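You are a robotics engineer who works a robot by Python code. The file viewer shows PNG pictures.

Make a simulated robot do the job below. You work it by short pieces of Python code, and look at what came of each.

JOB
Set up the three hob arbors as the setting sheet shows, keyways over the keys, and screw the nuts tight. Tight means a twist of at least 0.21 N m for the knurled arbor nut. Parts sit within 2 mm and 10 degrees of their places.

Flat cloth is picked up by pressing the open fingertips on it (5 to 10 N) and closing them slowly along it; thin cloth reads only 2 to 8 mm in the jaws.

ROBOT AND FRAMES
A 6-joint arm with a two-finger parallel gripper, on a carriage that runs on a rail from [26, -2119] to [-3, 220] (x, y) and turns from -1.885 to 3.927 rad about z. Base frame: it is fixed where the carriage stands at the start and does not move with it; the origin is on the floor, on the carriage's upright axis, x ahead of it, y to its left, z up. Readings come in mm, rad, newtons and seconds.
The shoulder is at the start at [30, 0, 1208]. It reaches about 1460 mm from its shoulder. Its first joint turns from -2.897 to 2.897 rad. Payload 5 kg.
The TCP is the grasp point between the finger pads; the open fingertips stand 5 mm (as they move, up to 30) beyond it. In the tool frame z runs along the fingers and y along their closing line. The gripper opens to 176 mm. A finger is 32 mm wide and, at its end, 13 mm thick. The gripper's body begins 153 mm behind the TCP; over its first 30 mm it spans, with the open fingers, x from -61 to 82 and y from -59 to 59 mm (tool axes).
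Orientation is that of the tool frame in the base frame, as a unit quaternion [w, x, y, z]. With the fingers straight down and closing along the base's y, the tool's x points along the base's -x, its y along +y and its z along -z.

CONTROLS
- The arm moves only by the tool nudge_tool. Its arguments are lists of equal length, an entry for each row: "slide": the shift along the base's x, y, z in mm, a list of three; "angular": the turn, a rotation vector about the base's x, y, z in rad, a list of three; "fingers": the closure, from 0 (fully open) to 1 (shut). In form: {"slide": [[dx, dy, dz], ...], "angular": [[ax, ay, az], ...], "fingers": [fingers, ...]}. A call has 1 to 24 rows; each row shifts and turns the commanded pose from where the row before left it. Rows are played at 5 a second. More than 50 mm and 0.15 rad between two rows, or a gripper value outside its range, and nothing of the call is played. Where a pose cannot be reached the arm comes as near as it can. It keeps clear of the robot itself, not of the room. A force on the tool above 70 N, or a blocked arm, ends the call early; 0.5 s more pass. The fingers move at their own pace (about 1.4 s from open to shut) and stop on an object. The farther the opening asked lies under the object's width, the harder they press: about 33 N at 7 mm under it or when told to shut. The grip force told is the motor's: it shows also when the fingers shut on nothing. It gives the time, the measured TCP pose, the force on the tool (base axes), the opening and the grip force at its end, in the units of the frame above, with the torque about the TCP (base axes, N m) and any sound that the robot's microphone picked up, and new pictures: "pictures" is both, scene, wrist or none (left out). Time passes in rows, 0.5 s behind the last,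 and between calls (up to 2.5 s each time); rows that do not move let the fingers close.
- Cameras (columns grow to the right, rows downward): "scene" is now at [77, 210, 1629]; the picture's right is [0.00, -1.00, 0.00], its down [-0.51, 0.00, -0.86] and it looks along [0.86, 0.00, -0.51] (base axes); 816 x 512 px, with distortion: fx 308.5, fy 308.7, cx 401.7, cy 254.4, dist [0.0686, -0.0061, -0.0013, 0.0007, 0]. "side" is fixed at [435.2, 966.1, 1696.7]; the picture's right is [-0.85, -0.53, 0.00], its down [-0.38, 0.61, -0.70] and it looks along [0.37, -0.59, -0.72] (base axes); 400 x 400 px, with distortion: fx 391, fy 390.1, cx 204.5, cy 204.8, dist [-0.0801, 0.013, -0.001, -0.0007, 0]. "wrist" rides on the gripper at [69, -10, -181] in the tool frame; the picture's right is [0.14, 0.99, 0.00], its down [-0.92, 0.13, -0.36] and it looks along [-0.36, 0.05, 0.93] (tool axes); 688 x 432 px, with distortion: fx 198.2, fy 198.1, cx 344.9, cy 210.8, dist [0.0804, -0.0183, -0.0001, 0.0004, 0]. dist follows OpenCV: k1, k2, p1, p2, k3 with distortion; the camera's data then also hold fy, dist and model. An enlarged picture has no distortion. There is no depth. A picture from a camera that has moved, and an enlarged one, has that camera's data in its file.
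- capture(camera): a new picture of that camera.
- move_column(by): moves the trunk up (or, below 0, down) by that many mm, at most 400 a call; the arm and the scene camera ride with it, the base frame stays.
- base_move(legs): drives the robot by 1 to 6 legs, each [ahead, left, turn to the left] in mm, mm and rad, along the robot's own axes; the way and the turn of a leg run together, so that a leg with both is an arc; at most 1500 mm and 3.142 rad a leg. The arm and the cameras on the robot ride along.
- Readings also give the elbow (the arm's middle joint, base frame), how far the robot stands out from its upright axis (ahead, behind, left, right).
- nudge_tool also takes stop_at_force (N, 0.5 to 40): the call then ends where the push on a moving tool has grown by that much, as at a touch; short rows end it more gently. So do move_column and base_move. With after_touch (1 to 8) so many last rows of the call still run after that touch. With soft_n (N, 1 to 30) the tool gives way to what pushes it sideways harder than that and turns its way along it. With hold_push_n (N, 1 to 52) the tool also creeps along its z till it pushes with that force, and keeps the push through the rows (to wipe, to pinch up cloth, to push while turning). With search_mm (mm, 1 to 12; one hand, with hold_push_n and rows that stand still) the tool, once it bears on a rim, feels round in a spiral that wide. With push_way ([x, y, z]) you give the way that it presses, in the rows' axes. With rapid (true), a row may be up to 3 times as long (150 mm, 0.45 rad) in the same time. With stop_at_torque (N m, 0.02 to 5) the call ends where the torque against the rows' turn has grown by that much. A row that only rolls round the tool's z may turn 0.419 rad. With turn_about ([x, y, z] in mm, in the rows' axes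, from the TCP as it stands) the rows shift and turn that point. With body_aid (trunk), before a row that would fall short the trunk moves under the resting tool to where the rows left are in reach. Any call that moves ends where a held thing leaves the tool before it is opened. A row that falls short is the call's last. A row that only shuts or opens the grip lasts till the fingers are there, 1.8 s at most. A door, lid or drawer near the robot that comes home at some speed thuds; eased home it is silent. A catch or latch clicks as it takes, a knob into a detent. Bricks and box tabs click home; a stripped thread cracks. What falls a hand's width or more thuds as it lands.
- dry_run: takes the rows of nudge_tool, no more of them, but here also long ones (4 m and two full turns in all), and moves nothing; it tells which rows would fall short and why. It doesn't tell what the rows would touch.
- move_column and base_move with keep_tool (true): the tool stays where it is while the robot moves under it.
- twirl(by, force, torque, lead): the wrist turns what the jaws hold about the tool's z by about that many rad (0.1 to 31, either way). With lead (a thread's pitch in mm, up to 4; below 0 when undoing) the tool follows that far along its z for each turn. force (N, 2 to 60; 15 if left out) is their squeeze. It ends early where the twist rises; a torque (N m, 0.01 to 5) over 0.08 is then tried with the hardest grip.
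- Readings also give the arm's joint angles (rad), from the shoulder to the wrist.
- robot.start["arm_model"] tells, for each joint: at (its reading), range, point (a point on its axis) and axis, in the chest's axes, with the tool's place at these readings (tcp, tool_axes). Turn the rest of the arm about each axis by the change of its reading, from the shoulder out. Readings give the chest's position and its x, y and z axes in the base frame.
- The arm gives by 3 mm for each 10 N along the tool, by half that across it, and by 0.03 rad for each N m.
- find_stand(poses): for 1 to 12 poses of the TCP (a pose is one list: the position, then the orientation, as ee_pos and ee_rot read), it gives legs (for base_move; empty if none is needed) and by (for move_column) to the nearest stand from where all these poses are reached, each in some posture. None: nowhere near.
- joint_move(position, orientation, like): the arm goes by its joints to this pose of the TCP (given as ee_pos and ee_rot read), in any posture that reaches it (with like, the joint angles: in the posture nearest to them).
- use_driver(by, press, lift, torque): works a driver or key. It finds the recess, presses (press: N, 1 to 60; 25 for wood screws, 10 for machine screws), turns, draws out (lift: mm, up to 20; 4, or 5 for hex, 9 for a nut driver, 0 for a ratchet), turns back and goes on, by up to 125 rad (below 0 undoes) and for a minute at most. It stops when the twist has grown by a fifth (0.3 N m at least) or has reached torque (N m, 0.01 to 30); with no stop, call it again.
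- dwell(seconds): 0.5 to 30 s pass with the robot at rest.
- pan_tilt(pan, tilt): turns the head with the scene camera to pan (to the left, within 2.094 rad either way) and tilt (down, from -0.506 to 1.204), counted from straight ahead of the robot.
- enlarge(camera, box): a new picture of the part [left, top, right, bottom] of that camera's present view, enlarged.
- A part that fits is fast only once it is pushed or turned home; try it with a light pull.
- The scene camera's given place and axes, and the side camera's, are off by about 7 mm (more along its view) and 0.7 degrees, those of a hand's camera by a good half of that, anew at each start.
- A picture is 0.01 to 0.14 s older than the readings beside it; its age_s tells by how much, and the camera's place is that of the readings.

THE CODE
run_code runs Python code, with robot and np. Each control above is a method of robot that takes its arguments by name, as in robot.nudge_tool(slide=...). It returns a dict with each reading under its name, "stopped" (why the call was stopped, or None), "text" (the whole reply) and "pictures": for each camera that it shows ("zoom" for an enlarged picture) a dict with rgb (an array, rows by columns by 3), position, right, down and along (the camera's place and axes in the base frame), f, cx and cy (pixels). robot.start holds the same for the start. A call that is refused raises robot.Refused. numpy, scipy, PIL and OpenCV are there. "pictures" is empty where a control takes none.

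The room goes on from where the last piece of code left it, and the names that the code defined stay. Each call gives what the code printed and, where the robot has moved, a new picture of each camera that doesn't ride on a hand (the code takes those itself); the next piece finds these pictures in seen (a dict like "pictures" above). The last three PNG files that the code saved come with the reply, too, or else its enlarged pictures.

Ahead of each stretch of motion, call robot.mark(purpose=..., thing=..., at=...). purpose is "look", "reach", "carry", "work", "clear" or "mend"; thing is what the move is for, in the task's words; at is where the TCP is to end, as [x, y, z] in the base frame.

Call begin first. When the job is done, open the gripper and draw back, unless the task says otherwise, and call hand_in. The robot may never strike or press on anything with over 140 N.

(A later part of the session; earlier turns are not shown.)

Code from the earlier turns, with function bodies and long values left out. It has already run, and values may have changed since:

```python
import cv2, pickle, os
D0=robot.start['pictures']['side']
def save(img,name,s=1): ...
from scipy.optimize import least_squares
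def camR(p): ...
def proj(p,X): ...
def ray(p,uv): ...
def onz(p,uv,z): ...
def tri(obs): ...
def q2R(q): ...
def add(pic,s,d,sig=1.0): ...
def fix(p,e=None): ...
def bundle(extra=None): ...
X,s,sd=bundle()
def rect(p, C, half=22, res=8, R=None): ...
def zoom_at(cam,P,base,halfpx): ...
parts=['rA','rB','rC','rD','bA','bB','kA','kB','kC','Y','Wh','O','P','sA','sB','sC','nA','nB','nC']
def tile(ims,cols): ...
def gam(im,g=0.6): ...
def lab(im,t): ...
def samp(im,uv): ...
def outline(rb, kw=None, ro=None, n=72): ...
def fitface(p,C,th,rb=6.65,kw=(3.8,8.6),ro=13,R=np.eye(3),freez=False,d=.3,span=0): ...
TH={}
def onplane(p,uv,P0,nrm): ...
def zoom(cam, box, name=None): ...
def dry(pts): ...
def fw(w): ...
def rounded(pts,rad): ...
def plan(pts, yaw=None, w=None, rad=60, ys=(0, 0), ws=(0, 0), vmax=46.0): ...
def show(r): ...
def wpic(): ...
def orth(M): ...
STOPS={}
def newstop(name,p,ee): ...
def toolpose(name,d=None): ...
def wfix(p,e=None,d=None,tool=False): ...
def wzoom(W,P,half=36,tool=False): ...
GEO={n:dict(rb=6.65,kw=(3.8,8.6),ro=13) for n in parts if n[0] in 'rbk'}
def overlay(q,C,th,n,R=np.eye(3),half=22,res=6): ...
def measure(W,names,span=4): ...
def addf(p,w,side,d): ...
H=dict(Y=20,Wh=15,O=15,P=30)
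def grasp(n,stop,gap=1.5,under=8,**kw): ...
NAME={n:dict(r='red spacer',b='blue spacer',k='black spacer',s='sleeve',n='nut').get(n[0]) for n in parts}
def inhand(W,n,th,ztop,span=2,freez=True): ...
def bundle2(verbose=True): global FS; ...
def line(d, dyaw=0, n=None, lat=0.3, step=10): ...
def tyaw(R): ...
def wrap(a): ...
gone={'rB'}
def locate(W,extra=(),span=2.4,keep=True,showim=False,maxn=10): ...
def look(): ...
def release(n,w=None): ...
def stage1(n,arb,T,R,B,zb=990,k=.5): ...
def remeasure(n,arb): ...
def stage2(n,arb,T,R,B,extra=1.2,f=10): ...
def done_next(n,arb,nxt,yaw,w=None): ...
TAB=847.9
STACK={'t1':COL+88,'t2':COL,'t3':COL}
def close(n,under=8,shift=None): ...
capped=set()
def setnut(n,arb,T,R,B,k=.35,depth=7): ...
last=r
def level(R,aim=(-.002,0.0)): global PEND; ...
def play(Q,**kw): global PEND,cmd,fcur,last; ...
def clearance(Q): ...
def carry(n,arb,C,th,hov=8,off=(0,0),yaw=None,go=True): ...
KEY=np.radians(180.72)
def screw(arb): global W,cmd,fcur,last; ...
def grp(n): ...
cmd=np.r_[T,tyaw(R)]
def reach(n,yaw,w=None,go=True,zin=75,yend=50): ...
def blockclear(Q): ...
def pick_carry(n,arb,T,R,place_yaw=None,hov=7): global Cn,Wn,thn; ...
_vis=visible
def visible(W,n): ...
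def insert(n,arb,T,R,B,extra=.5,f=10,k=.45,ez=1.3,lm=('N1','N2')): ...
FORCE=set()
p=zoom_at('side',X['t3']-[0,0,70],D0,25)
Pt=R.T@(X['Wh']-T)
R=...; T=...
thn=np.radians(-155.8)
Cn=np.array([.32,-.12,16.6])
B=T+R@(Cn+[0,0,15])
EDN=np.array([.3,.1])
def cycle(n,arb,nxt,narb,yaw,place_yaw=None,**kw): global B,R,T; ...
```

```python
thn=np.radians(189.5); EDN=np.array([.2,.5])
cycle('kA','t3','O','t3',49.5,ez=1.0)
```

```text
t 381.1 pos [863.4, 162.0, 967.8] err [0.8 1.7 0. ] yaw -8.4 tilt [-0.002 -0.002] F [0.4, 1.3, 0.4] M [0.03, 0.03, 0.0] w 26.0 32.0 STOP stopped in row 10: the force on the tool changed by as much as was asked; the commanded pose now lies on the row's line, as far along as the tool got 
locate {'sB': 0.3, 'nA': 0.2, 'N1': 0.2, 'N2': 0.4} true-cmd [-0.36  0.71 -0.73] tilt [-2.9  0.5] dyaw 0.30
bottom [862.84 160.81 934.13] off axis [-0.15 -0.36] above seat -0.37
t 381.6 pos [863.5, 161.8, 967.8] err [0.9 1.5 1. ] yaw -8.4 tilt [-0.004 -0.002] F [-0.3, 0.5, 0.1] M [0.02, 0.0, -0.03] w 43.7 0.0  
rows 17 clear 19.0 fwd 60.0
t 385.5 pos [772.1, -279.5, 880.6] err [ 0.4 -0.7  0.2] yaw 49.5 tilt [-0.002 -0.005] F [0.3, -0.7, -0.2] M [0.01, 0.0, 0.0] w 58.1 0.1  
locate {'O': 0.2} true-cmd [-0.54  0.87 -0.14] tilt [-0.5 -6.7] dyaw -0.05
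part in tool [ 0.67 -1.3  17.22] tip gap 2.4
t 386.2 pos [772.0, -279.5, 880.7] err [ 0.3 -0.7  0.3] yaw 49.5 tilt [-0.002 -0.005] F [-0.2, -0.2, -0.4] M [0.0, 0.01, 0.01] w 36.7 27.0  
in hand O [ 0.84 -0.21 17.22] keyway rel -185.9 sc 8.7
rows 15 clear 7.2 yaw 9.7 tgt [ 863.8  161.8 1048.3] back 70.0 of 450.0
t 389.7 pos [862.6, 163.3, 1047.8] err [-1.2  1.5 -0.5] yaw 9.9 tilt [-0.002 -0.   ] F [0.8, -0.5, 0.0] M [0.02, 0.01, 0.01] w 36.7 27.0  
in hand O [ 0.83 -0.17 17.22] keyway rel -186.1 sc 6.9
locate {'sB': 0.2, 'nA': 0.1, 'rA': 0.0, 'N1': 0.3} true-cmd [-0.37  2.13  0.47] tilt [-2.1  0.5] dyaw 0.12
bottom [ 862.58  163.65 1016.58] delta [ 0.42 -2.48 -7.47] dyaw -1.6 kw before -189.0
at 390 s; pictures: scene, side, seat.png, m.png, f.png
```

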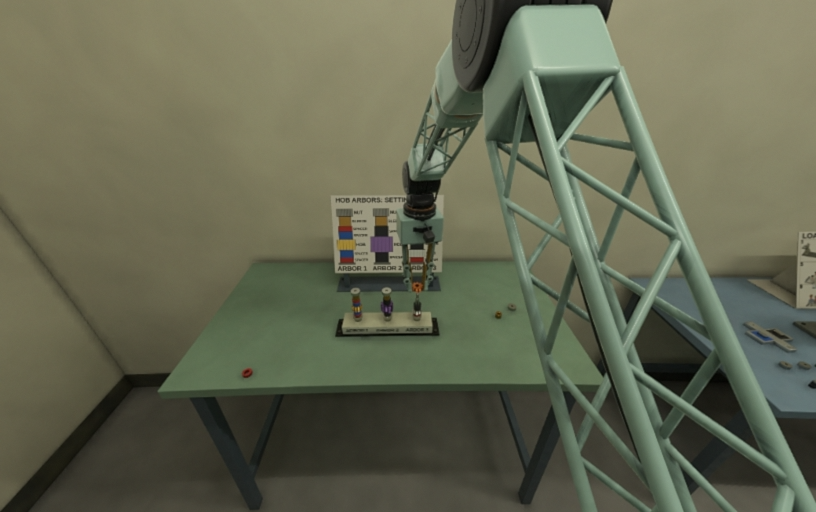

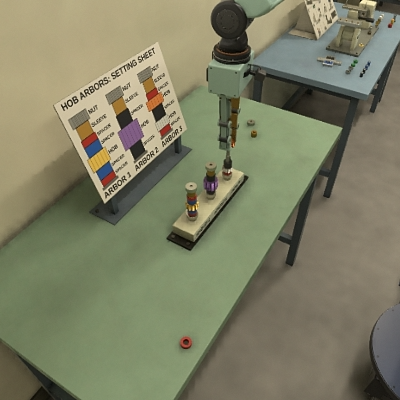

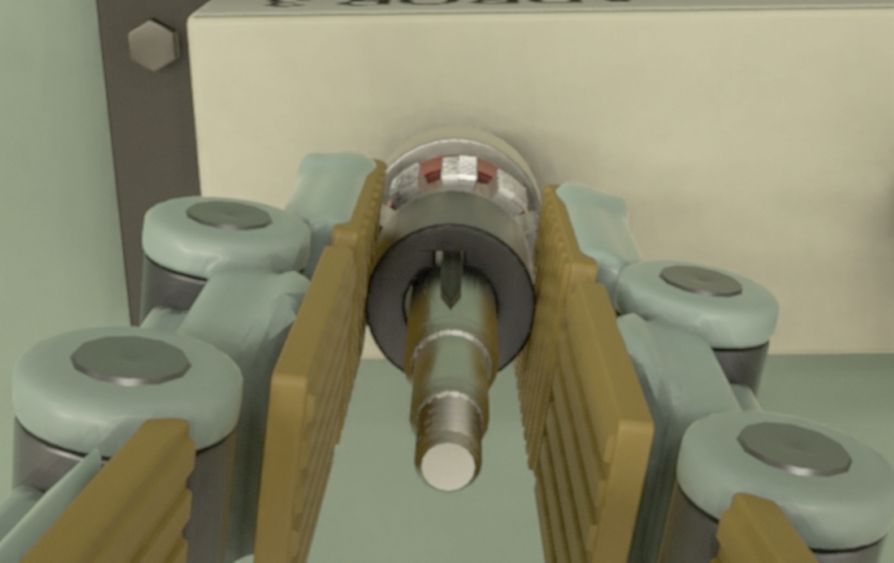

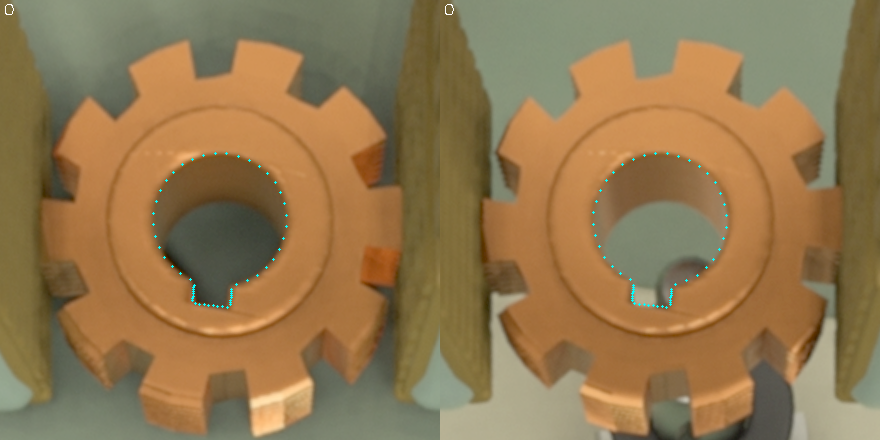

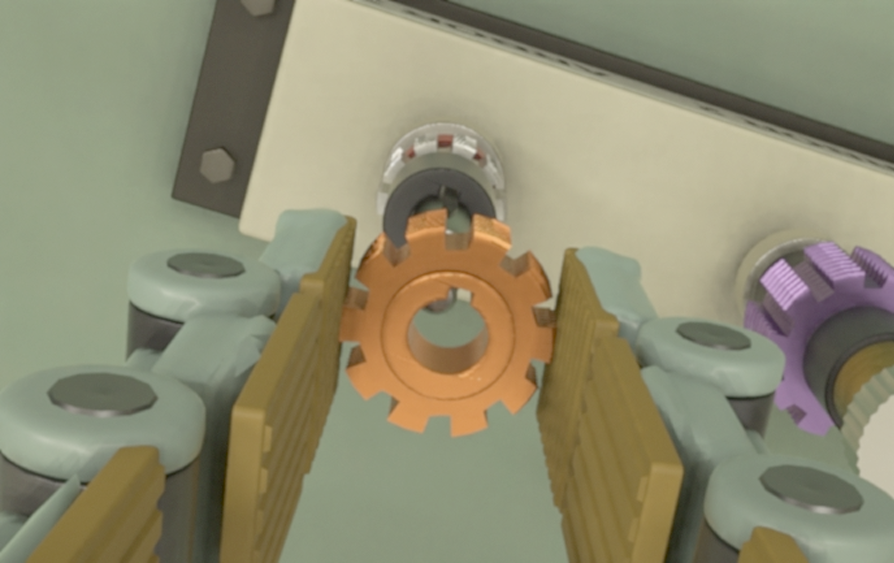

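```python
thn=np.radians(173.5); EDN=np.array([-.1,1.0])
cycle('O','t3','rA','t3',-20,ez=0.6)
```

```text
t 392.5 pos [863.5, 160.4, 987.9] err [-0.6  0.6  2.3] yaw 7.5 tilt [-0.004 -0.   ] F [0.5, 1.7, 2.0] M [-0.02, -0.01, 0.02] w 36.7 26.9  
locate {'sB': 0.4, 'nA': 0.2, 'N1': 0.2} true-cmd [-0.58  1.23  1.98] tilt [-3.2  0.6] dyaw 0.24
bottom [862.6  160.82 955.38] off axis [-0.39 -0.35] above seat 0.88
t 393.3 pos [863.2, 161.1, 986.4] err [-0.9  1.3  0.8] yaw 7.5 tilt [-0.002 -0.   ] F [0.6, -0.4, -0.2] M [-0.01, 0.01, 0.01] w 54.2 0.0  
rows 19 clear 10.4 fwd 90.0
t 397.5 pos [682.9, 663.5, 881.1] err [ 1.4 -0.   1.4] yaw -19.9 tilt [-0.006 -0.001] F [-0.8, -0.2, 0.1] M [0.03, -0.05, 0.0] w 48.0 0.0  
locate {'rA': 0.1} true-cmd [ 0.54 -0.08  1.71] tilt [-6.5 -0.2] dyaw -0.01
part in tool [ 0.19 -0.62 23.56] tip gap 3.5
t 398.7 pos [682.8, 663.6, 881.1] err [1.3 0.1 1.4] yaw -19.9 tilt [-0.006  0.001] F [-1.0, 0.1, 0.3] M [-0.03, 0.03, -0.01] w 26.1 31.9  
in hand rA [ 0.14 -0.06 23.56] keyway rel 174.5 sc 5.7
rows 17 clear 8.6 yaw 10.7 tgt [ 863.1  161.7 1049.7] back 90.0 of 534.0
t 402.6 pos [863.2, 162.1, 1050.6] err [0.1 0.4 0.9] yaw 10.6 tilt [-0.002 -0.004] F [0.0, -0.1, -1.6] M [0.03, -0.03, 0.01] w 26.1 32.2  
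in hand rA [ 0.19 -0.09 23.56] keyway rel 171.3 sc 7.2
locate {'sB': 0.4, 'nA': 0.1, 'N1': 0.1} true-cmd [-0.5   0.96  0.21] tilt [-2.  -2.8] dyaw -0.21
bottom [ 862.39  162.42 1016.32] delta [ 0.6  -1.25 -7.21] dyaw -0.4 kw before 170.0
at 403 s; pictures: scene, side, seat.png, m.png, f.png
```

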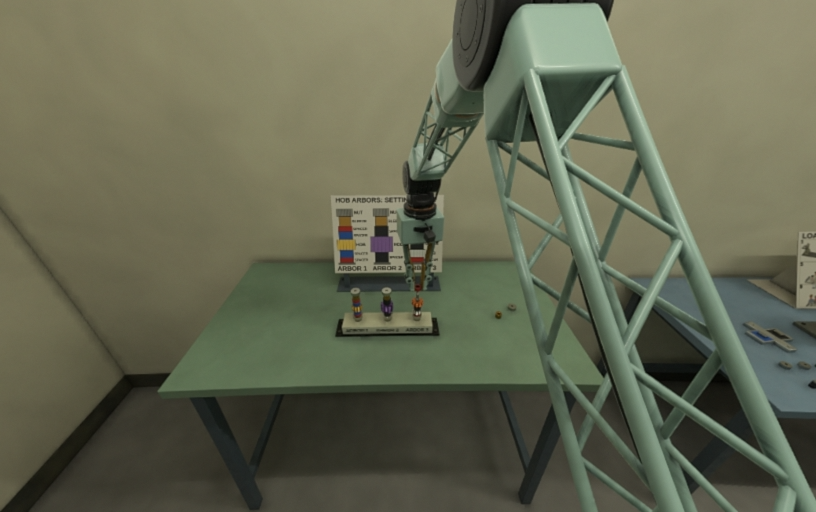

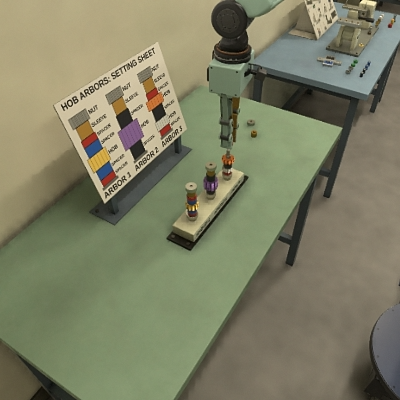

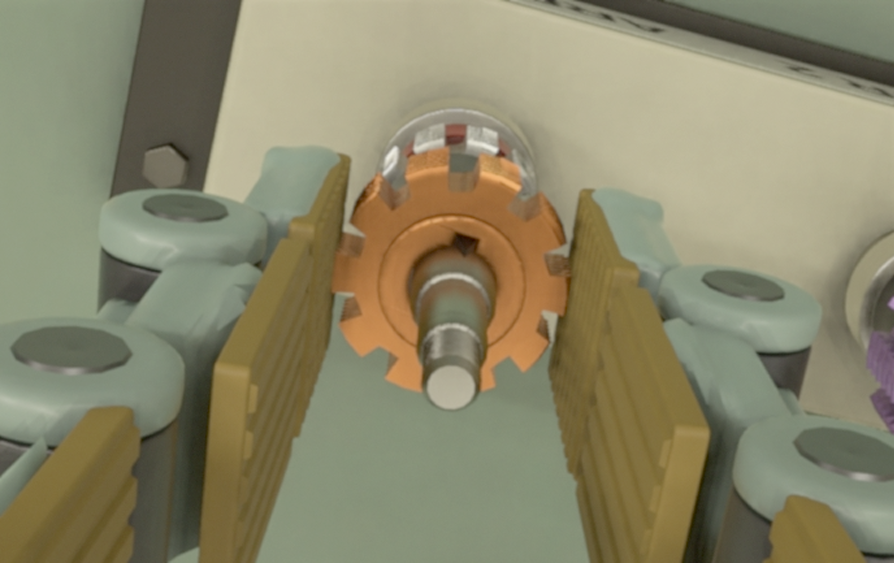

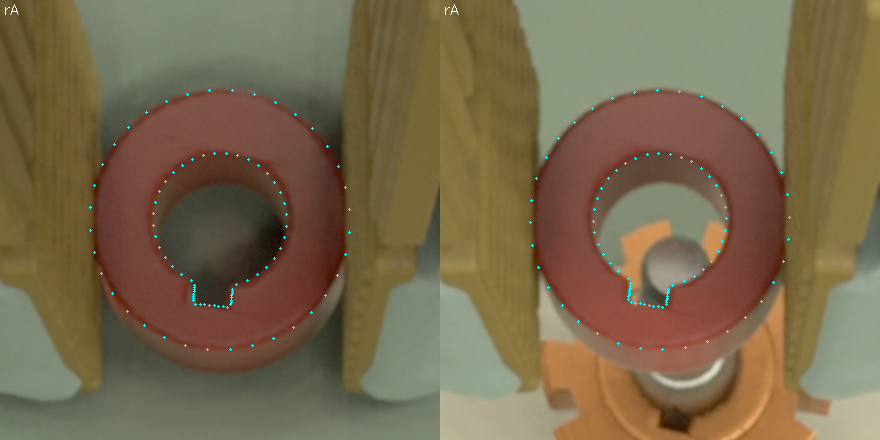

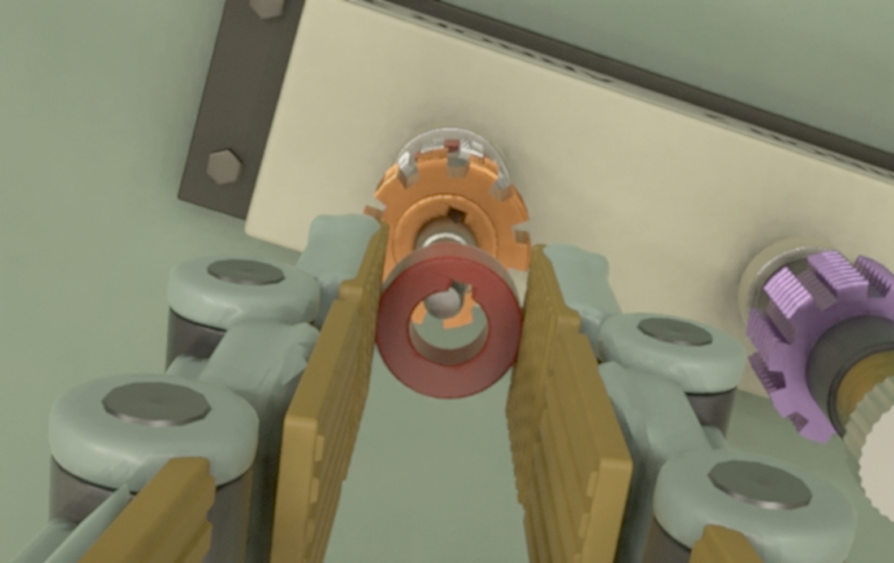

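```python
PATCH={}
q0=wfix(Wn)
for nm,P in [('B2',X['B2']),('B3',X['B3']),('h1',[836,97,858]),('h2',[890,98,858])]:
    p=wzoom(Wn,np.array(P,float)); PATCH[nm]=(np.array(P,float),rect(wfix(p),P,9,6))
save(tile([gam(v[1]) for v in PATCH.values()],4),'patch.png',2)
_loc=locate
def locate(W,extra=(),span=2.4,keep=True,showim=False,maxn=10):
    T,R=toolpose(W['stop'])
    if not(np.linalg.norm(T[:2]-X['t3'][:2])<10 and abs(wrap(tyaw(R)-np.radians(10)))<.3): return _loc(W,extra,span,keep,showim,maxn)
    names=[n for n in parts if n not in gone and visible(W,n)]+[n for n in extra if visible(W,n)]
    ob=[]
    for n in names:
        p=wzoom(W,X[n]); q=wfix(p); C,th,sc=fitface(q,X[n],TH[n],span=span,**GEO[n]); ob.append((p,n,X[n],proj(q,C)[0],.5 if n[0]!='s' else 1.5))
    for n,(P,tp) in PATCH.items():
        p=wzoom(W,P); q=wfix(p); m=cv2.matchTemplate(rect(q,P,13,6),tp,cv2.TM_CCOEFF_NORMED); _,mx,_,(u,v)=cv2.minMaxLoc(m)
        if mx>.85: ob.append((p,n,P,proj(q,P+np.array([-(v-24)/6,-(u-24)/6,0]))[0],.8))
    def res(d): return np.r_[np.concatenate([(proj(wfix(p,d=d),P)[0]-uv)/s for p,n,P,uv,s in ob]),d[:3]/.5,d[3:]/.0015]
    s=least_squares(res,least_squares(res,np.zeros(6),x_scale=[1,1,1,.003,.003,.003],loss='soft_l1').x,x_scale=[1,1,1,.003,.003,.003],loss='cauchy',f_scale=2.)
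    STOPS[W['stop']]['d']=s.x; e=np.linalg.norm(s.fun[:-6].reshape(-1,2),axis=1); T,R=toolpose(W['stop'])
    print('locate',{o[1]:round(float(ee),1) for o,ee in zip(ob,e)},'true-cmd',(T-cmd[:3]).round(2),'tilt',(R[:2,2]*1000).round(1))
    return T,R
thn=np.radians(171.0); EDN=np.array([-.4,1.0])
cycle('rA','t3','sB','t3',10,place_yaw=10,ez=1.3)
```

```text
t 405.4 pos [865.3, 162.5, 1002.6] err [1.6 2.1 0. ] yaw 10.0 tilt [-0.002 -0.   ] F [-0.2, -0.4, 0.6] M [-0.02, -0.04, -0.02] w 26.1 32.2 STOP stopped in row 6: the force on the tool changed by as much as was asked; the commanded pose now lies on the row's line, as far along as the tool got 
locate {'sB': 0.6, 'nA': 0.1, 'N1': 0.1, 'B2': 0.3, 'h1': 0.6, 'h2': 0.3} true-cmd [-0.    1.39  0.03] tilt [-2.1 -1.8]
bottom [863.44 161.62 969.07] off axis [0.45 0.45] above seat -0.43
t 406.2 pos [865.3, 162.5, 1002.5] err [1.6 2.1 0.2] yaw 10.0 tilt [-0.002 -0.   ] F [0.2, 0.6, 0.5] M [-0.01, -0.03, 0.04] w 43.8 0.1  
rows 13 clear 11.4 fwd 60.0
t 409.3 pos [916.5, -133.0, 881.5] err [0.7 1.1 0.6] yaw 10.0 tilt [-0.002 -0.   ] F [0.0, 0.3, 0.2] M [-0.01, 0.02, 0.0] w 43.8 0.2  
locate {'sB': 0.3} true-cmd [ 0.34  0.37 -0.08] tilt [-2.7 -1. ] dyaw -0.05
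part in tool [ 0.46 -0.89 15.6 ] tip gap 2.9
t 410.0 pos [916.2, -132.9, 881.9] err [0.4 1.2 1. ] yaw 10.0 tilt [-0.002 -0.   ] F [0.3, 0.3, 0.1] M [-0.01, 0.02, 0.0] w 21.9 23.7  
in hand sB [ 0.69 -0.18 14.9 ] keyway rel -9.0 sc 6.3
rows 12 clear 7.9 yaw 10.0 tgt [ 863.7  161.8 1049. ] back 70.0 of 300.0
t 412.8 pos [864.7, 163.2, 1048.2] err [ 1.   1.4 -0.8] yaw 10.0 tilt [-0.002 -0.   ] F [0.7, 0.0, 0.1] M [-0.02, -0.02, -0.02] w 21.9 31.9  
in hand sB [ 0.14 -0.07 14.9 ] keyway rel -11.7 sc 6.3
locate {'nA': 0.2, 'N1': 0.1, 'B2': 0.3, 'B3': 0.3, 'h1': 0.4, 'h2': 0.3} true-cmd [-0.11  2.33 -0.14] tilt [-3.2 -0.7]
bottom [ 863.14  163.95 1015.97] delta [-0.15 -2.78 -6.86] dyaw -178.5 kw before -10.0
at 413 s; pictures: scene, side, seat.png, m.png, f.png
```

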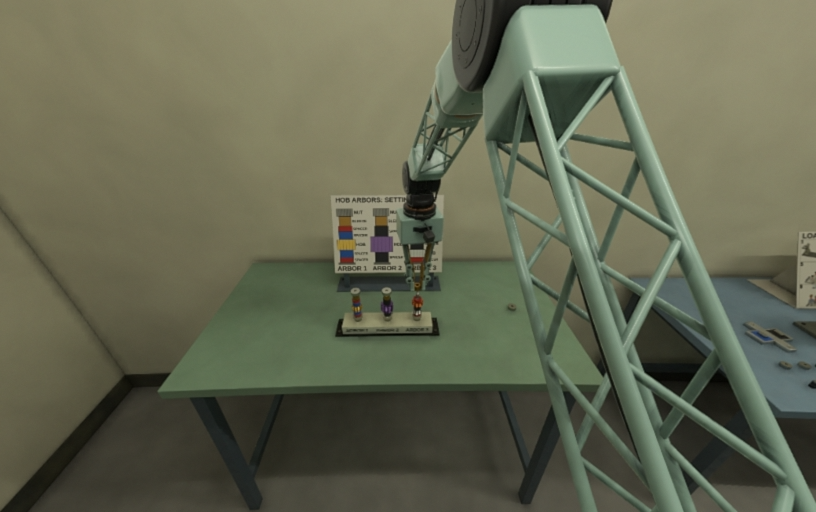

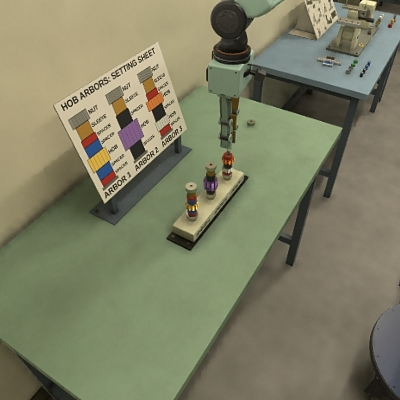

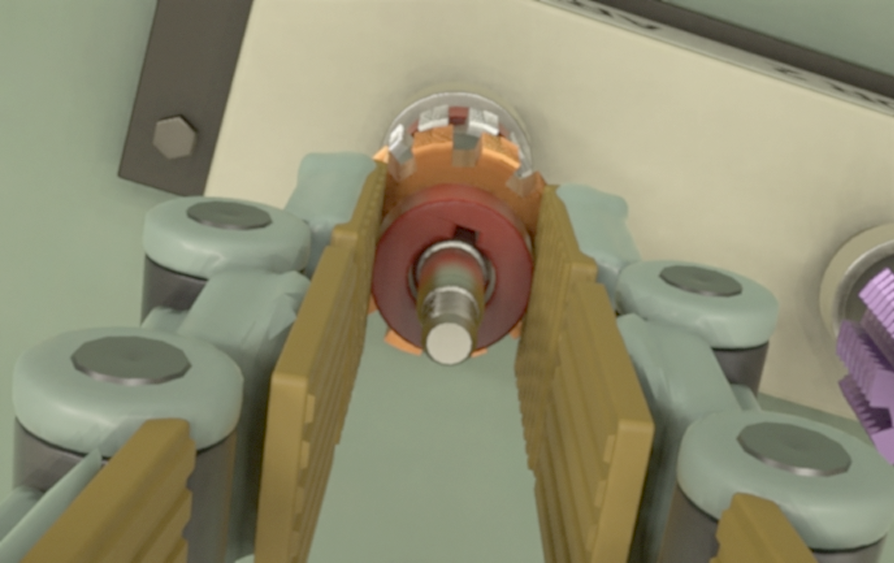

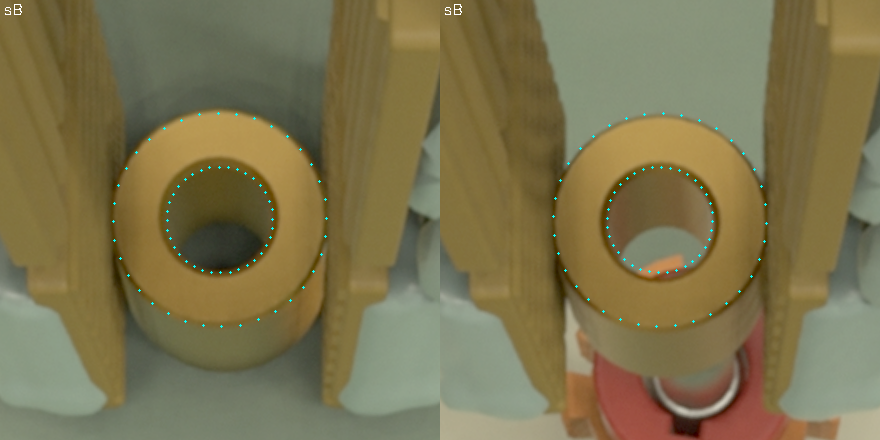

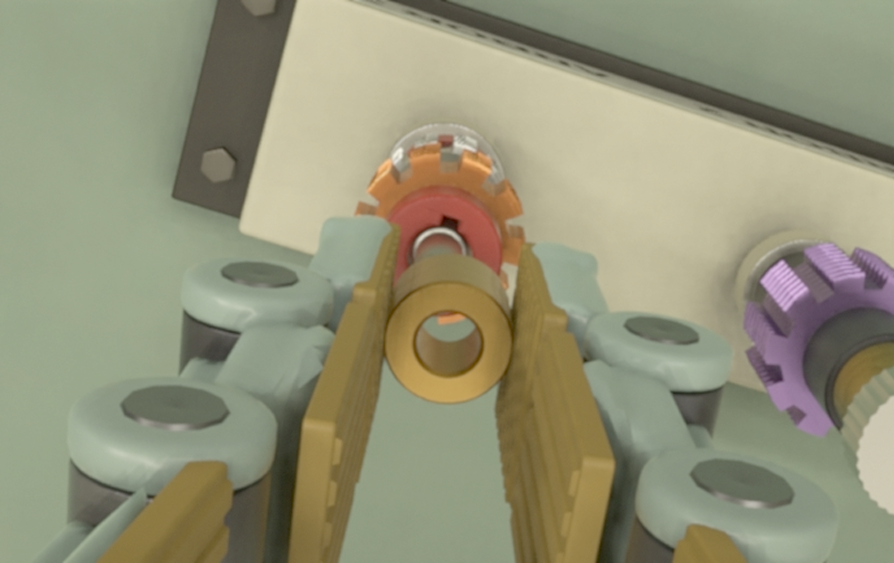

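```python
Cn=np.array([.4,-.12,14.9]); B=T+R@(Cn+[0,0,18]); EDN=np.array([-.1,1.3])
T,R,B,r=insert('sB','t3',T,R,B,ez=1.0,k=.5); os.replace('f.png','seat.png')
if abs(B[2]-STACK['t3'])<1.3:
    release('sB'); STACK['t3']+=18
    r=reach('nA',10)
    W=look(); T,R=locate(W); Pt=R.T@(X['nA']-T); print('part in tool',Pt.round(2),'tip gap %.1f'%(T[2]-30-TAB))
    if abs(Pt[0])<3 and abs(Pt[1])<3 and not last['stopped']:
        _c=carry
        def carry(n,arb,C,th,hov=8,off=(0,0),yaw=None,go=True): return _c(n,arb,C,th,hov,(0.2,-1.3),yaw,go)
        T,R,B=pick_carry('nA','t3',T,R,place_yaw=10,hov=6)
```

```text
t 415.2 pos [863.5, 161.2, 1012.9] err [-0.1  1.6  0. ] yaw 10.0 tilt [-0.002 -0.   ] F [0.2, 0.2, 0.5] M [0.01, -0.01, 0.01] w 21.9 31.9 STOP stopped in row 5: the force on the tool changed by as much as was asked; the commanded pose now lies on the row's line, as far along as the tool got 
locate {'nA': 0.1, 'N1': 0.1, 'B2': 0.6, 'B3': 17.5, 'h1': 0.5, 'h2': 0.5} true-cmd [-0.13  1.56 -0.37] tilt [-2.1 -0.6]
bottom [863.   160.92 979.63] off axis [ 0.01 -0.25] above seat 0.13
t 415.9 pos [862.9, 160.1, 1012.5] err [-0.7  0.5  0.3] yaw 10.0 tilt [-0.002 -0.   ] F [0.2, 0.9, 0.2] M [-0.01, 0.01, -0.01] w 40.0 0.0  
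rows 15 clear 17.8 fwd 60.0
t 419.2 pos [956.9, -194.7, 880.8] err [-2.7  0.5  0.4] yaw 10.2 tilt [-0.004 -0.   ] F [0.3, 0.1, -0.8] M [0.02, -0.02, 0.02] w 51.7 0.1  
locate {'nA': 0.2} true-cmd [-1.02  0.84  1.14] tilt [-5.  -1.4] dyaw 0.19
part in tool [-0.85 -1.59 19.63] tip gap 3.6
t 420.5 pos [960.1, -196.5, 880.9] err [-0.7  0.1  0.5] yaw 10.2 tilt [-0.002 -0.002] F [-0.1, -1.2, 0.4] M [0.01, 0.0, 0.0] w 29.3 32.9  
in hand nA [-0.07 -0.08 19.63] keyway rel -11.0 sc 9.2
rows 13 clear 7.6 yaw 10.0 tgt [ 863.1  159.9 1048.7] back 70.0 of 370.0
t 423.6 pos [862.7, 161.4, 1049.0] err [-0.4  1.5  0.3] yaw 10.2 tilt [-0.002 -0.002] F [0.5, -0.2, -2.1] M [0.02, 0.0, 0.01] w 29.3 31.5  
in hand nA [-0.05 -0.09 19.63] keyway rel -11.0 sc 8.1
locate {'N1': 0.1, 'B2': 0.2, 'B3': 0.5, 'h1': 0.2, 'h2': 0.2} true-cmd [-0.34  1.55  0.15] tilt [-3.4 -3.1]
bottom [ 862.72  161.3  1015.25] delta [ 0.27 -0.14 -6.15] dyaw -178.8 kw before -10.2
at 424 s; pictures: scene, side, seat.png, m.png, f.png
```

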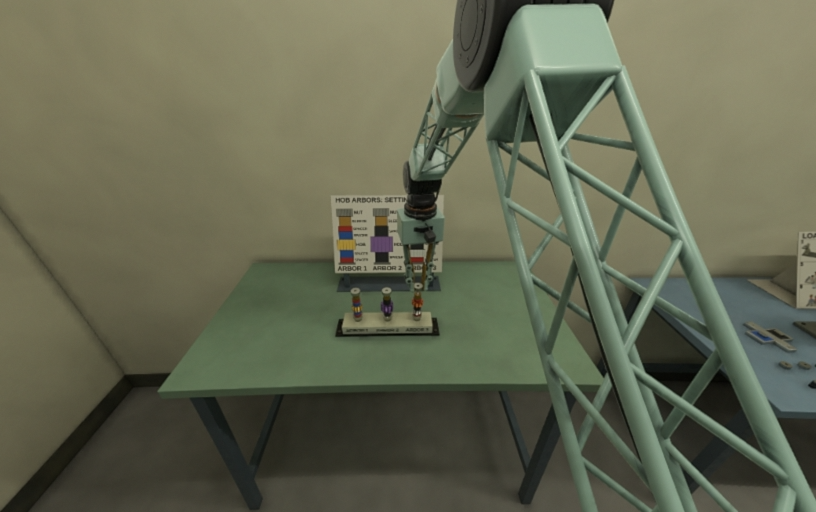

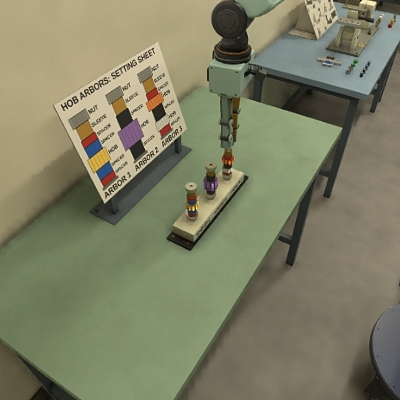

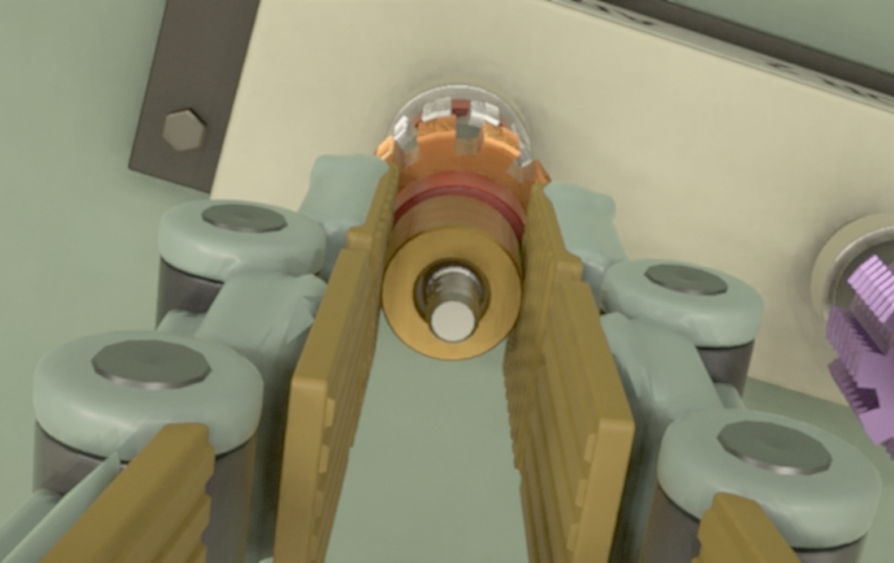

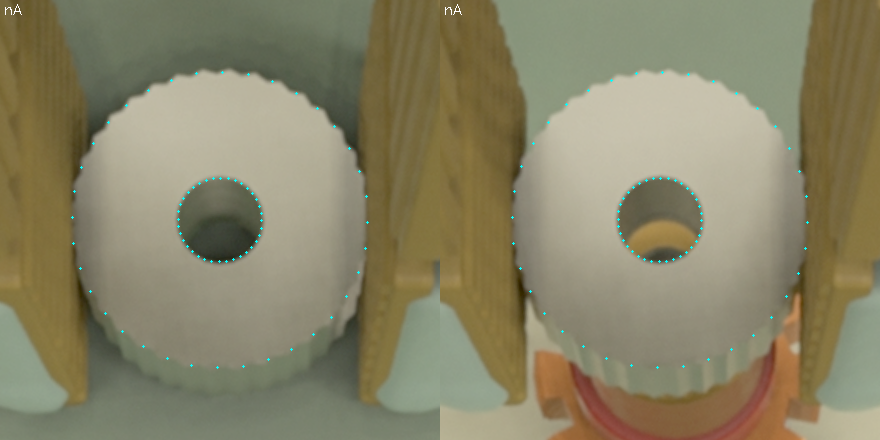

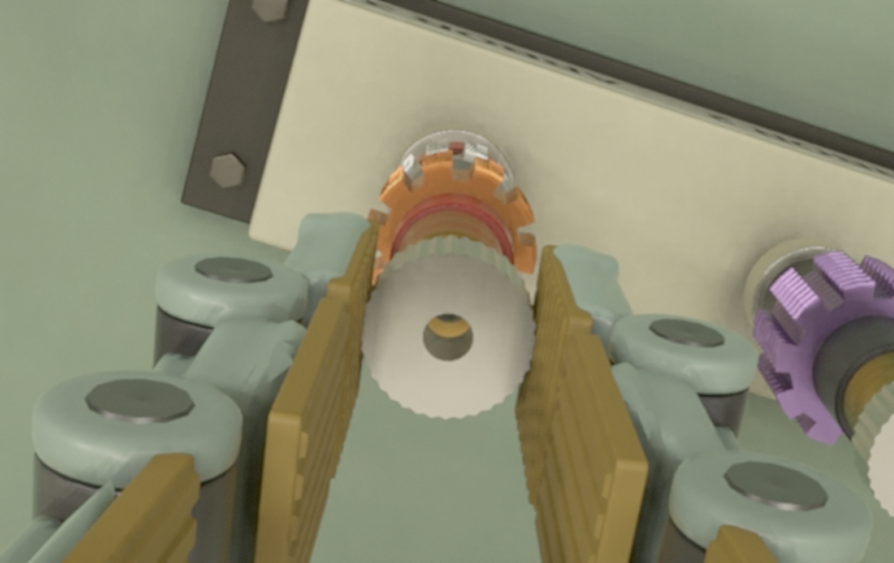

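```python
T,R,B,r=setnut('nA','t3',T,R,B,k=0,depth=7.5)
os.replace('f.png','seat.png')
o=B-X['t3']
if np.linalg.norm(o[:2])<.9 and -7.2<o[2]<-5:
    r=screw('t3')
```

```text
t 426.0 pos [862.6, 161.6, 1036.6] err [-0.8  1.8  0. ] yaw 10.2 tilt [-0.002 -0.002] F [-0.6, 1.0, 0.1] M [0.02, -0.03, -0.02] w 29.3 31.7 STOP stopped in row 8: the force on the tool changed by as much as was asked; the commanded pose now lies on the row's line, as far along as the tool got 
locate {'B2': 0.4, 'B3': 1.3, 'h1': 0.4, 'h2': 1.0} true-cmd [-0.33  1.64 -0.35] tilt [-2.7 -2.5]
in hand nA [-0.06 -0.05 19.63] keyway rel -0.9 sc 7.5
bottom [ 863.02  161.31 1002.62] off axis [ 0.03  0.14 -6.48]
['clock: 492.8', 'ee_pos: [863.5, 159.6, 1031.5]', 'ee_rot: [-0.007, 0.941, 0.337, 0.005]', 'ft_force: [0.1, 0.0, -0.6]', 'mean force: [0.07, -0.03, 0.2]', 'moment: [-0.01, 0.02, -0.02]', 'gripper_width: 44.4', 'finger_force: 0.0', 'joint angles: [-0.185, 0.745, 0.0, 1.585, 0.017, 0.806, 2.627]', 'fingers rolled: 21.468', 'strokes: 8']
['clock: 522.5', 'ee_pos: [863.5, 159.6, 1031.4]', 'ee_rot: [0.002, -0.405, 0.914, 0.003]', 'ft_force: [0.5, -0.4, -1.2]', 'mean force: [-0.08, 0.22, -0.11]', 'moment: [-0.04, 0.03, -0.01]', 'gripper_width: 44.4', 'finger_force: 0.0', 'joint angles: [-0.187, 0.747, 0.0, 1.578, 0.012, 0.815, -0.653]', 'fingers rolled: 3.665', 'strokes: 4', 'stopped: the twist at the wrist rose to the torque asked for']
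at 522 s; pictures: scene, side, f.png, d.png, s.png
```

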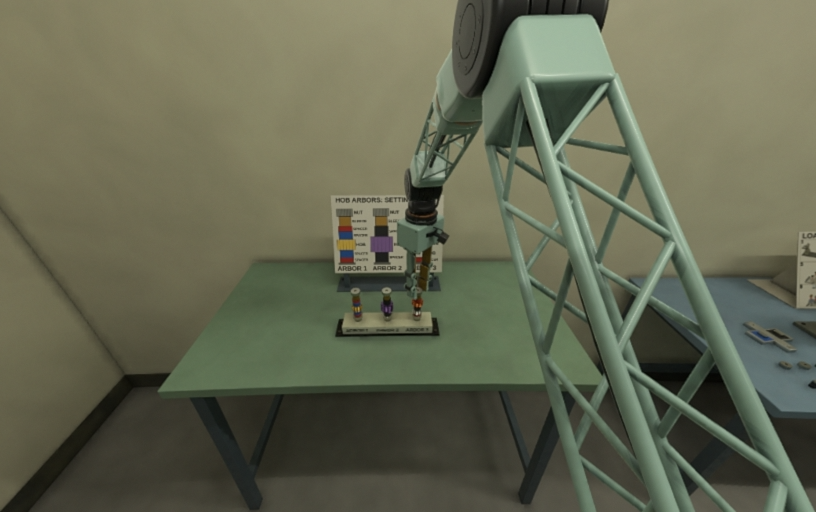

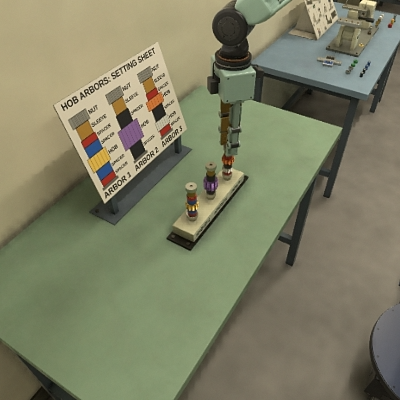

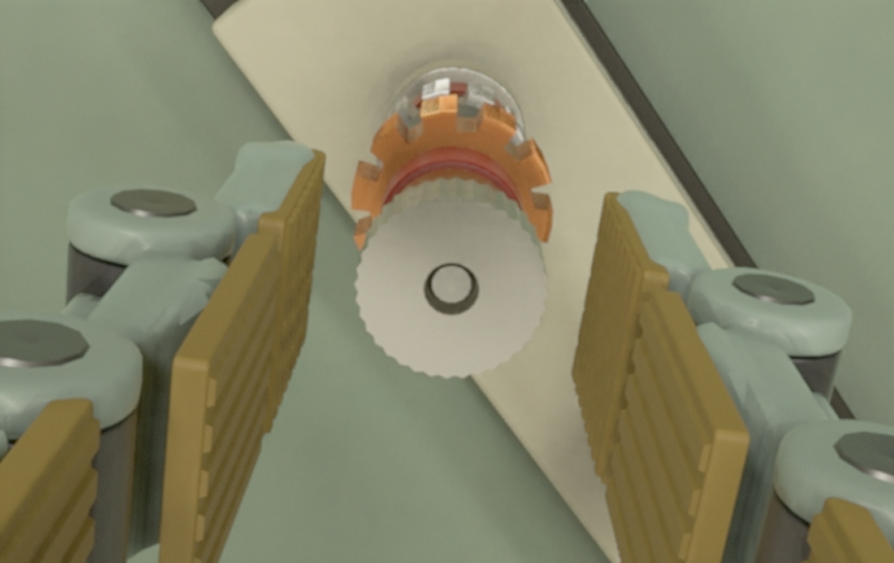

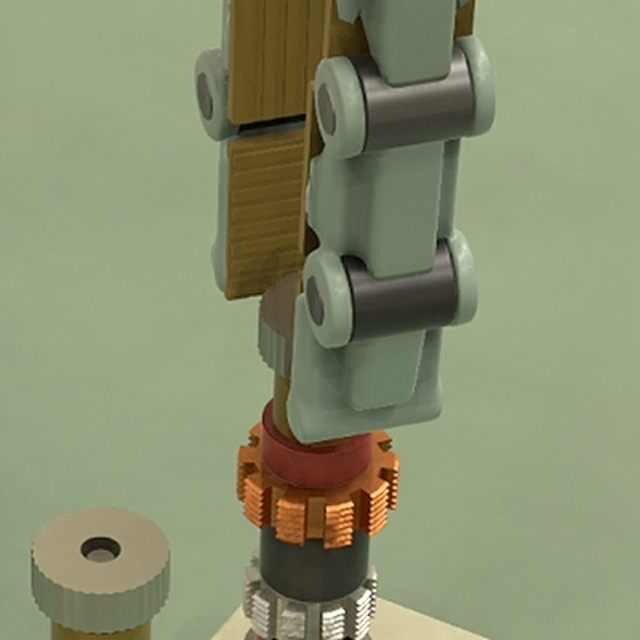

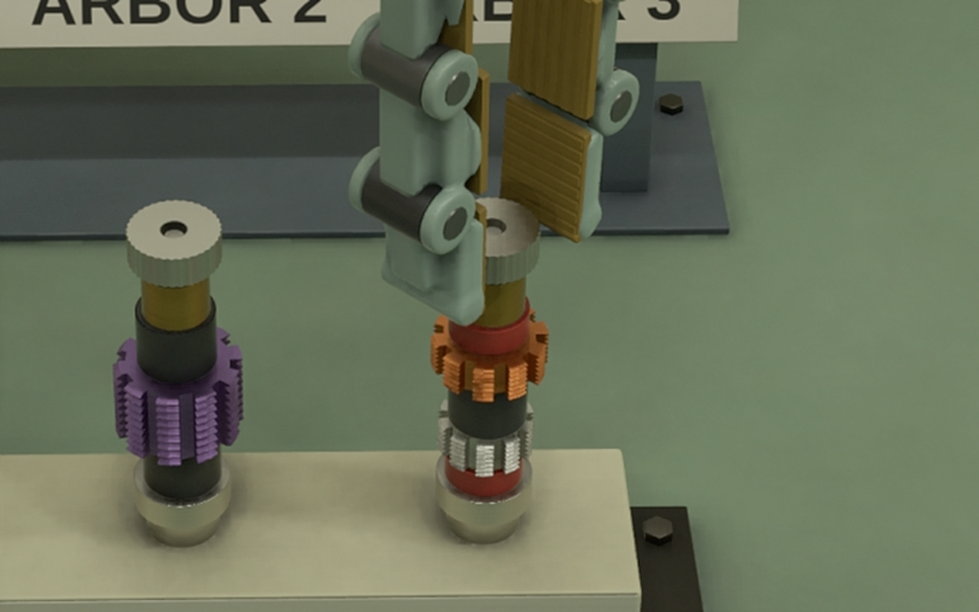

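```python
capped.add('t3')
robot.mark(purpose='clear',thing='nut',at=[700,130,1190])
Q=plan([cmd[:3]+[0,0,75],[700,130,1190]],yaw=np.degrees(cmd[3]),w=176,rad=35,ws=(50,0),vmax=40)
r=play(Q)
r=robot.dwell(seconds=0.5) if r['gripper_width']<170 else r
print(r['gripper_width'])
p=zoom('scene',[340,280,436,340]); save(gam(p['rgb'],.8),'s.png',1.6)
q=fix(p)
for i in '123':
    C,_,sc=fitface(q,X['N'+i],0,span=2.4,**GEO['N'+i]); print('nut',i,(C-X['N'+i]).round(2),round(sc,1))
p=zoom('side',[175,152,255,232]); save(gam(p['rgb'],.8),'d.png',2.2)
q=fix(p)
for i in '123':
    C,_,sc=fitface(q,X['N'+i],0,span=2.4,**GEO['N'+i]); print('nut',i,(C-X['N'+i]).round(2),round(sc,1))
p=zoom('scene',[320,188,456,345]); save(gam(p['rgb'],.8),'all.png',1.8)
```

```text
t 524.8 pos [698.6, 131.1, 1190.8] err [-1.4  1.1  0.8] yaw 47.5 tilt [-0.005  0.011] F [0.3, -0.3, 1.3] M [-0.01, -0.06, -0.02] w 175.8 0.1  
175.8
nut 1 [0.13 0.19 0.  ] 7.3
nut 2 [0.3  0.19 0.  ] 7.5
nut 3 [0.24 0.08 0.  ] 5.9
nut 1 [ 0.16 -0.05  0.  ] 6.9
nut 2 [ 0.25 -0.13  0.  ] 5.8
nut 3 [ 24.01 -46.72   0.  ] 2.2
at 525 s; pictures: scene, side, s.png, d.png, all.png
```

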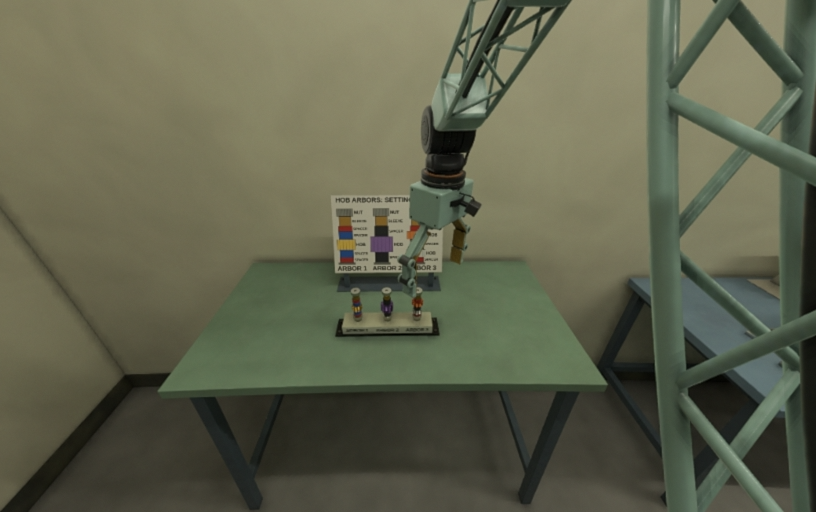

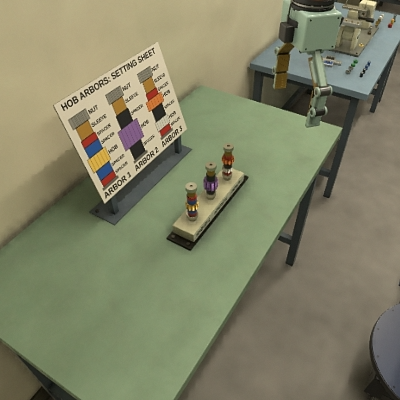

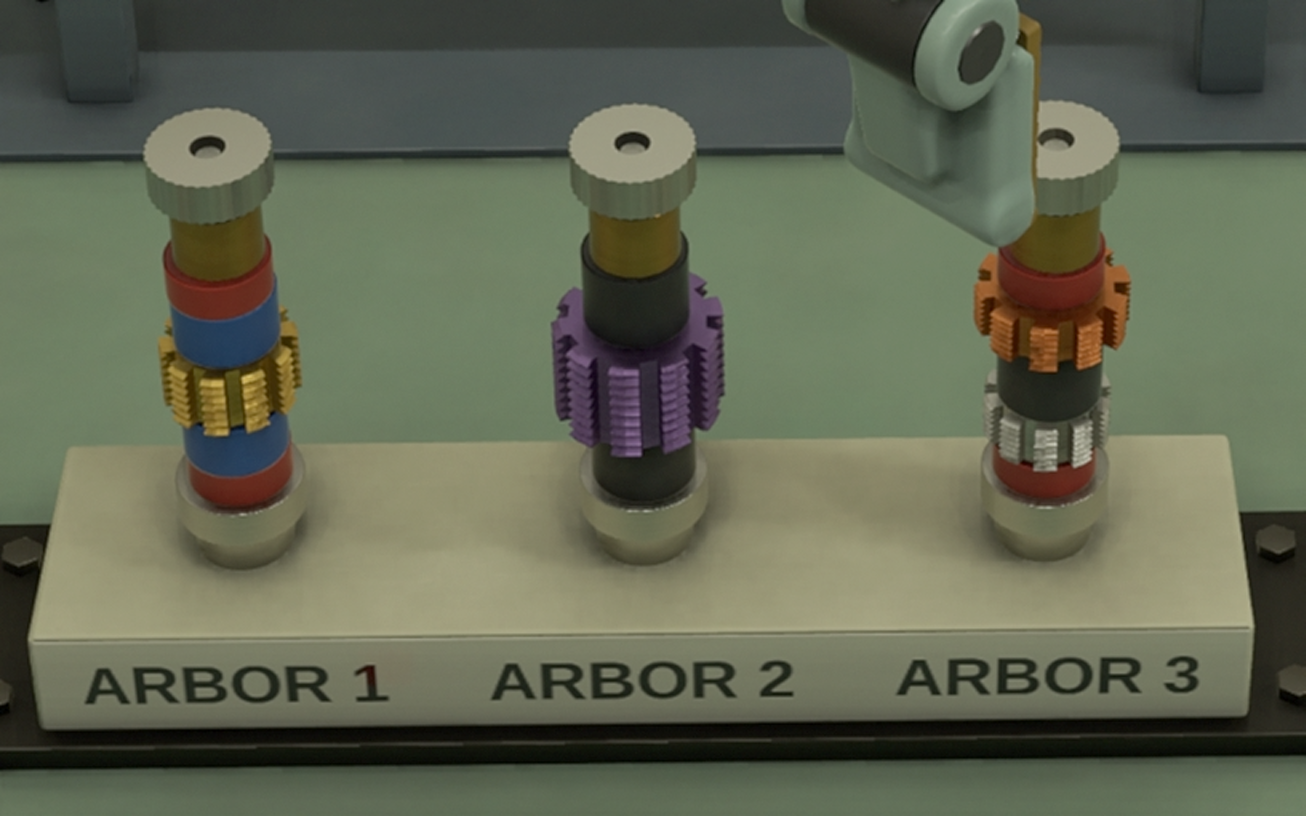

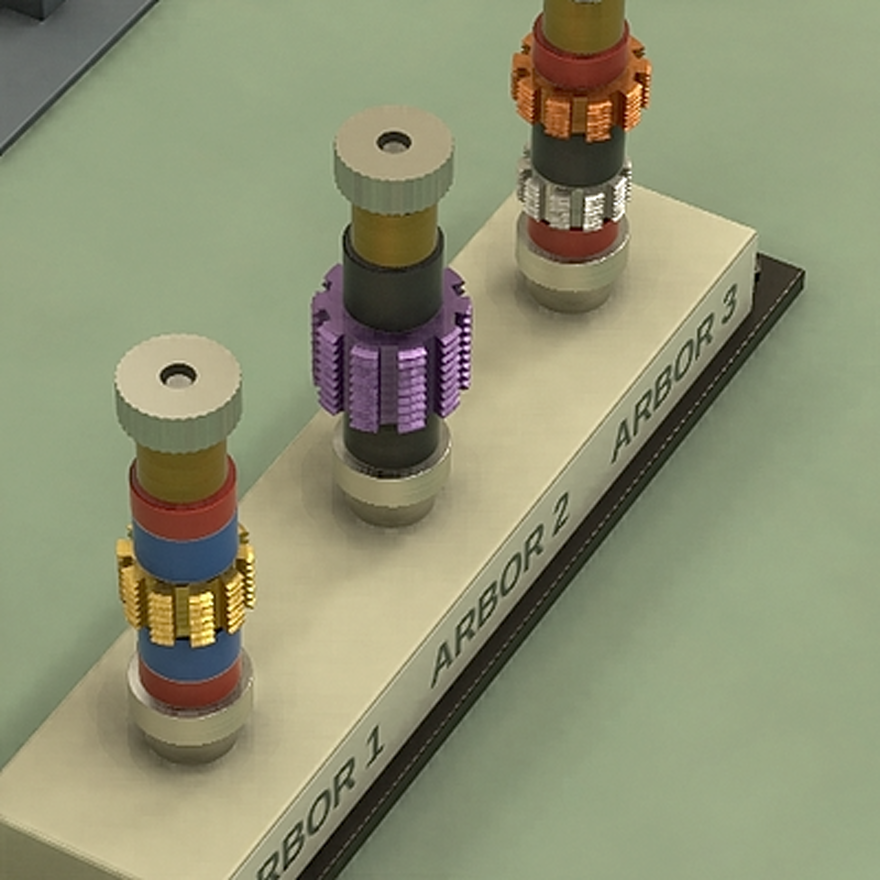

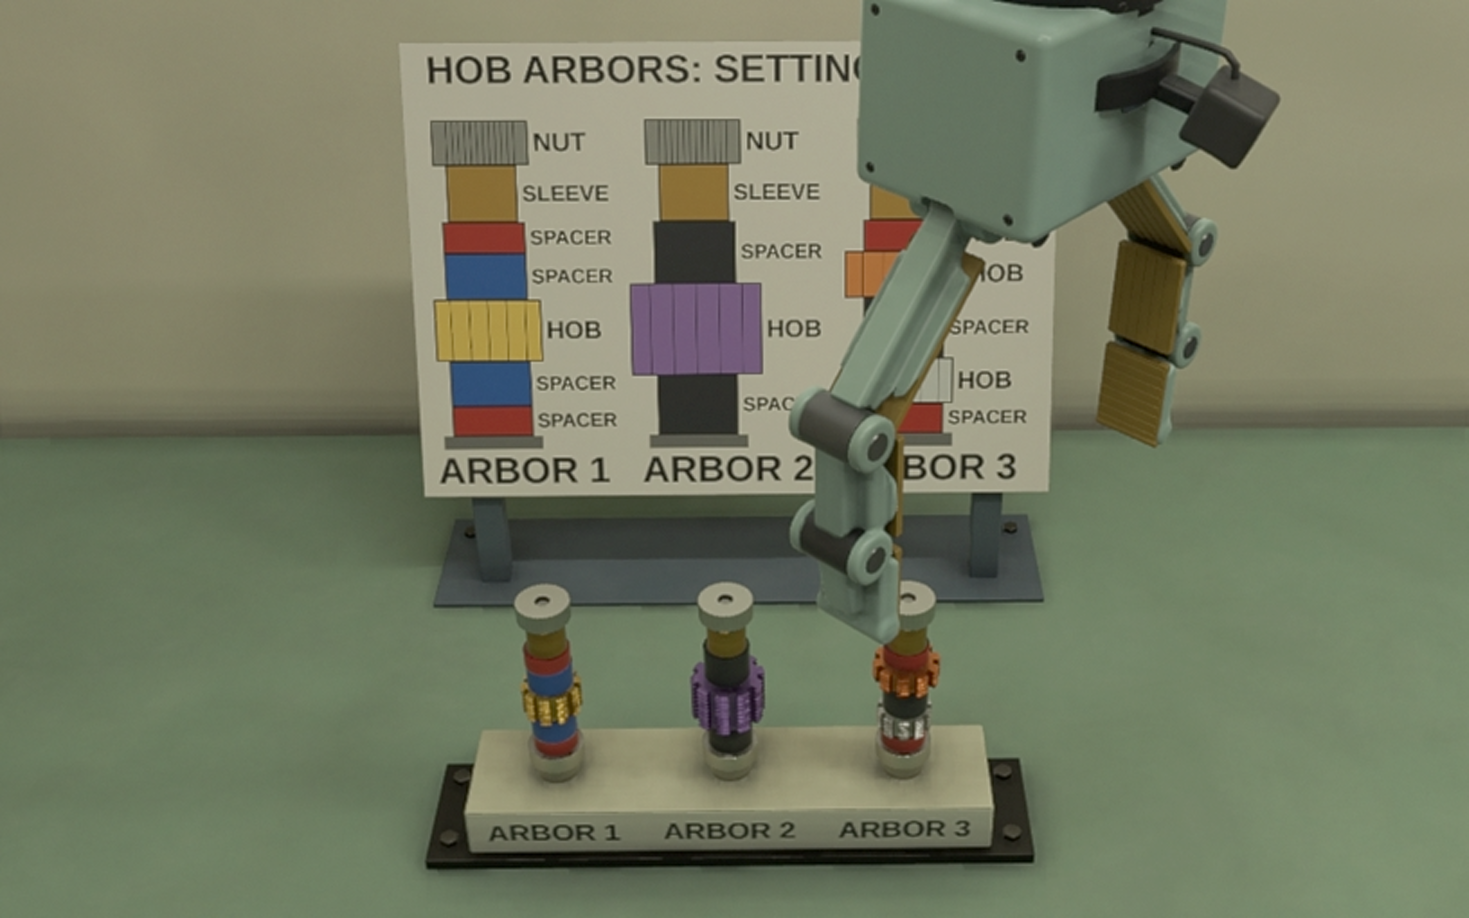

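Request:
hand_in()

```text
Handed in.
```

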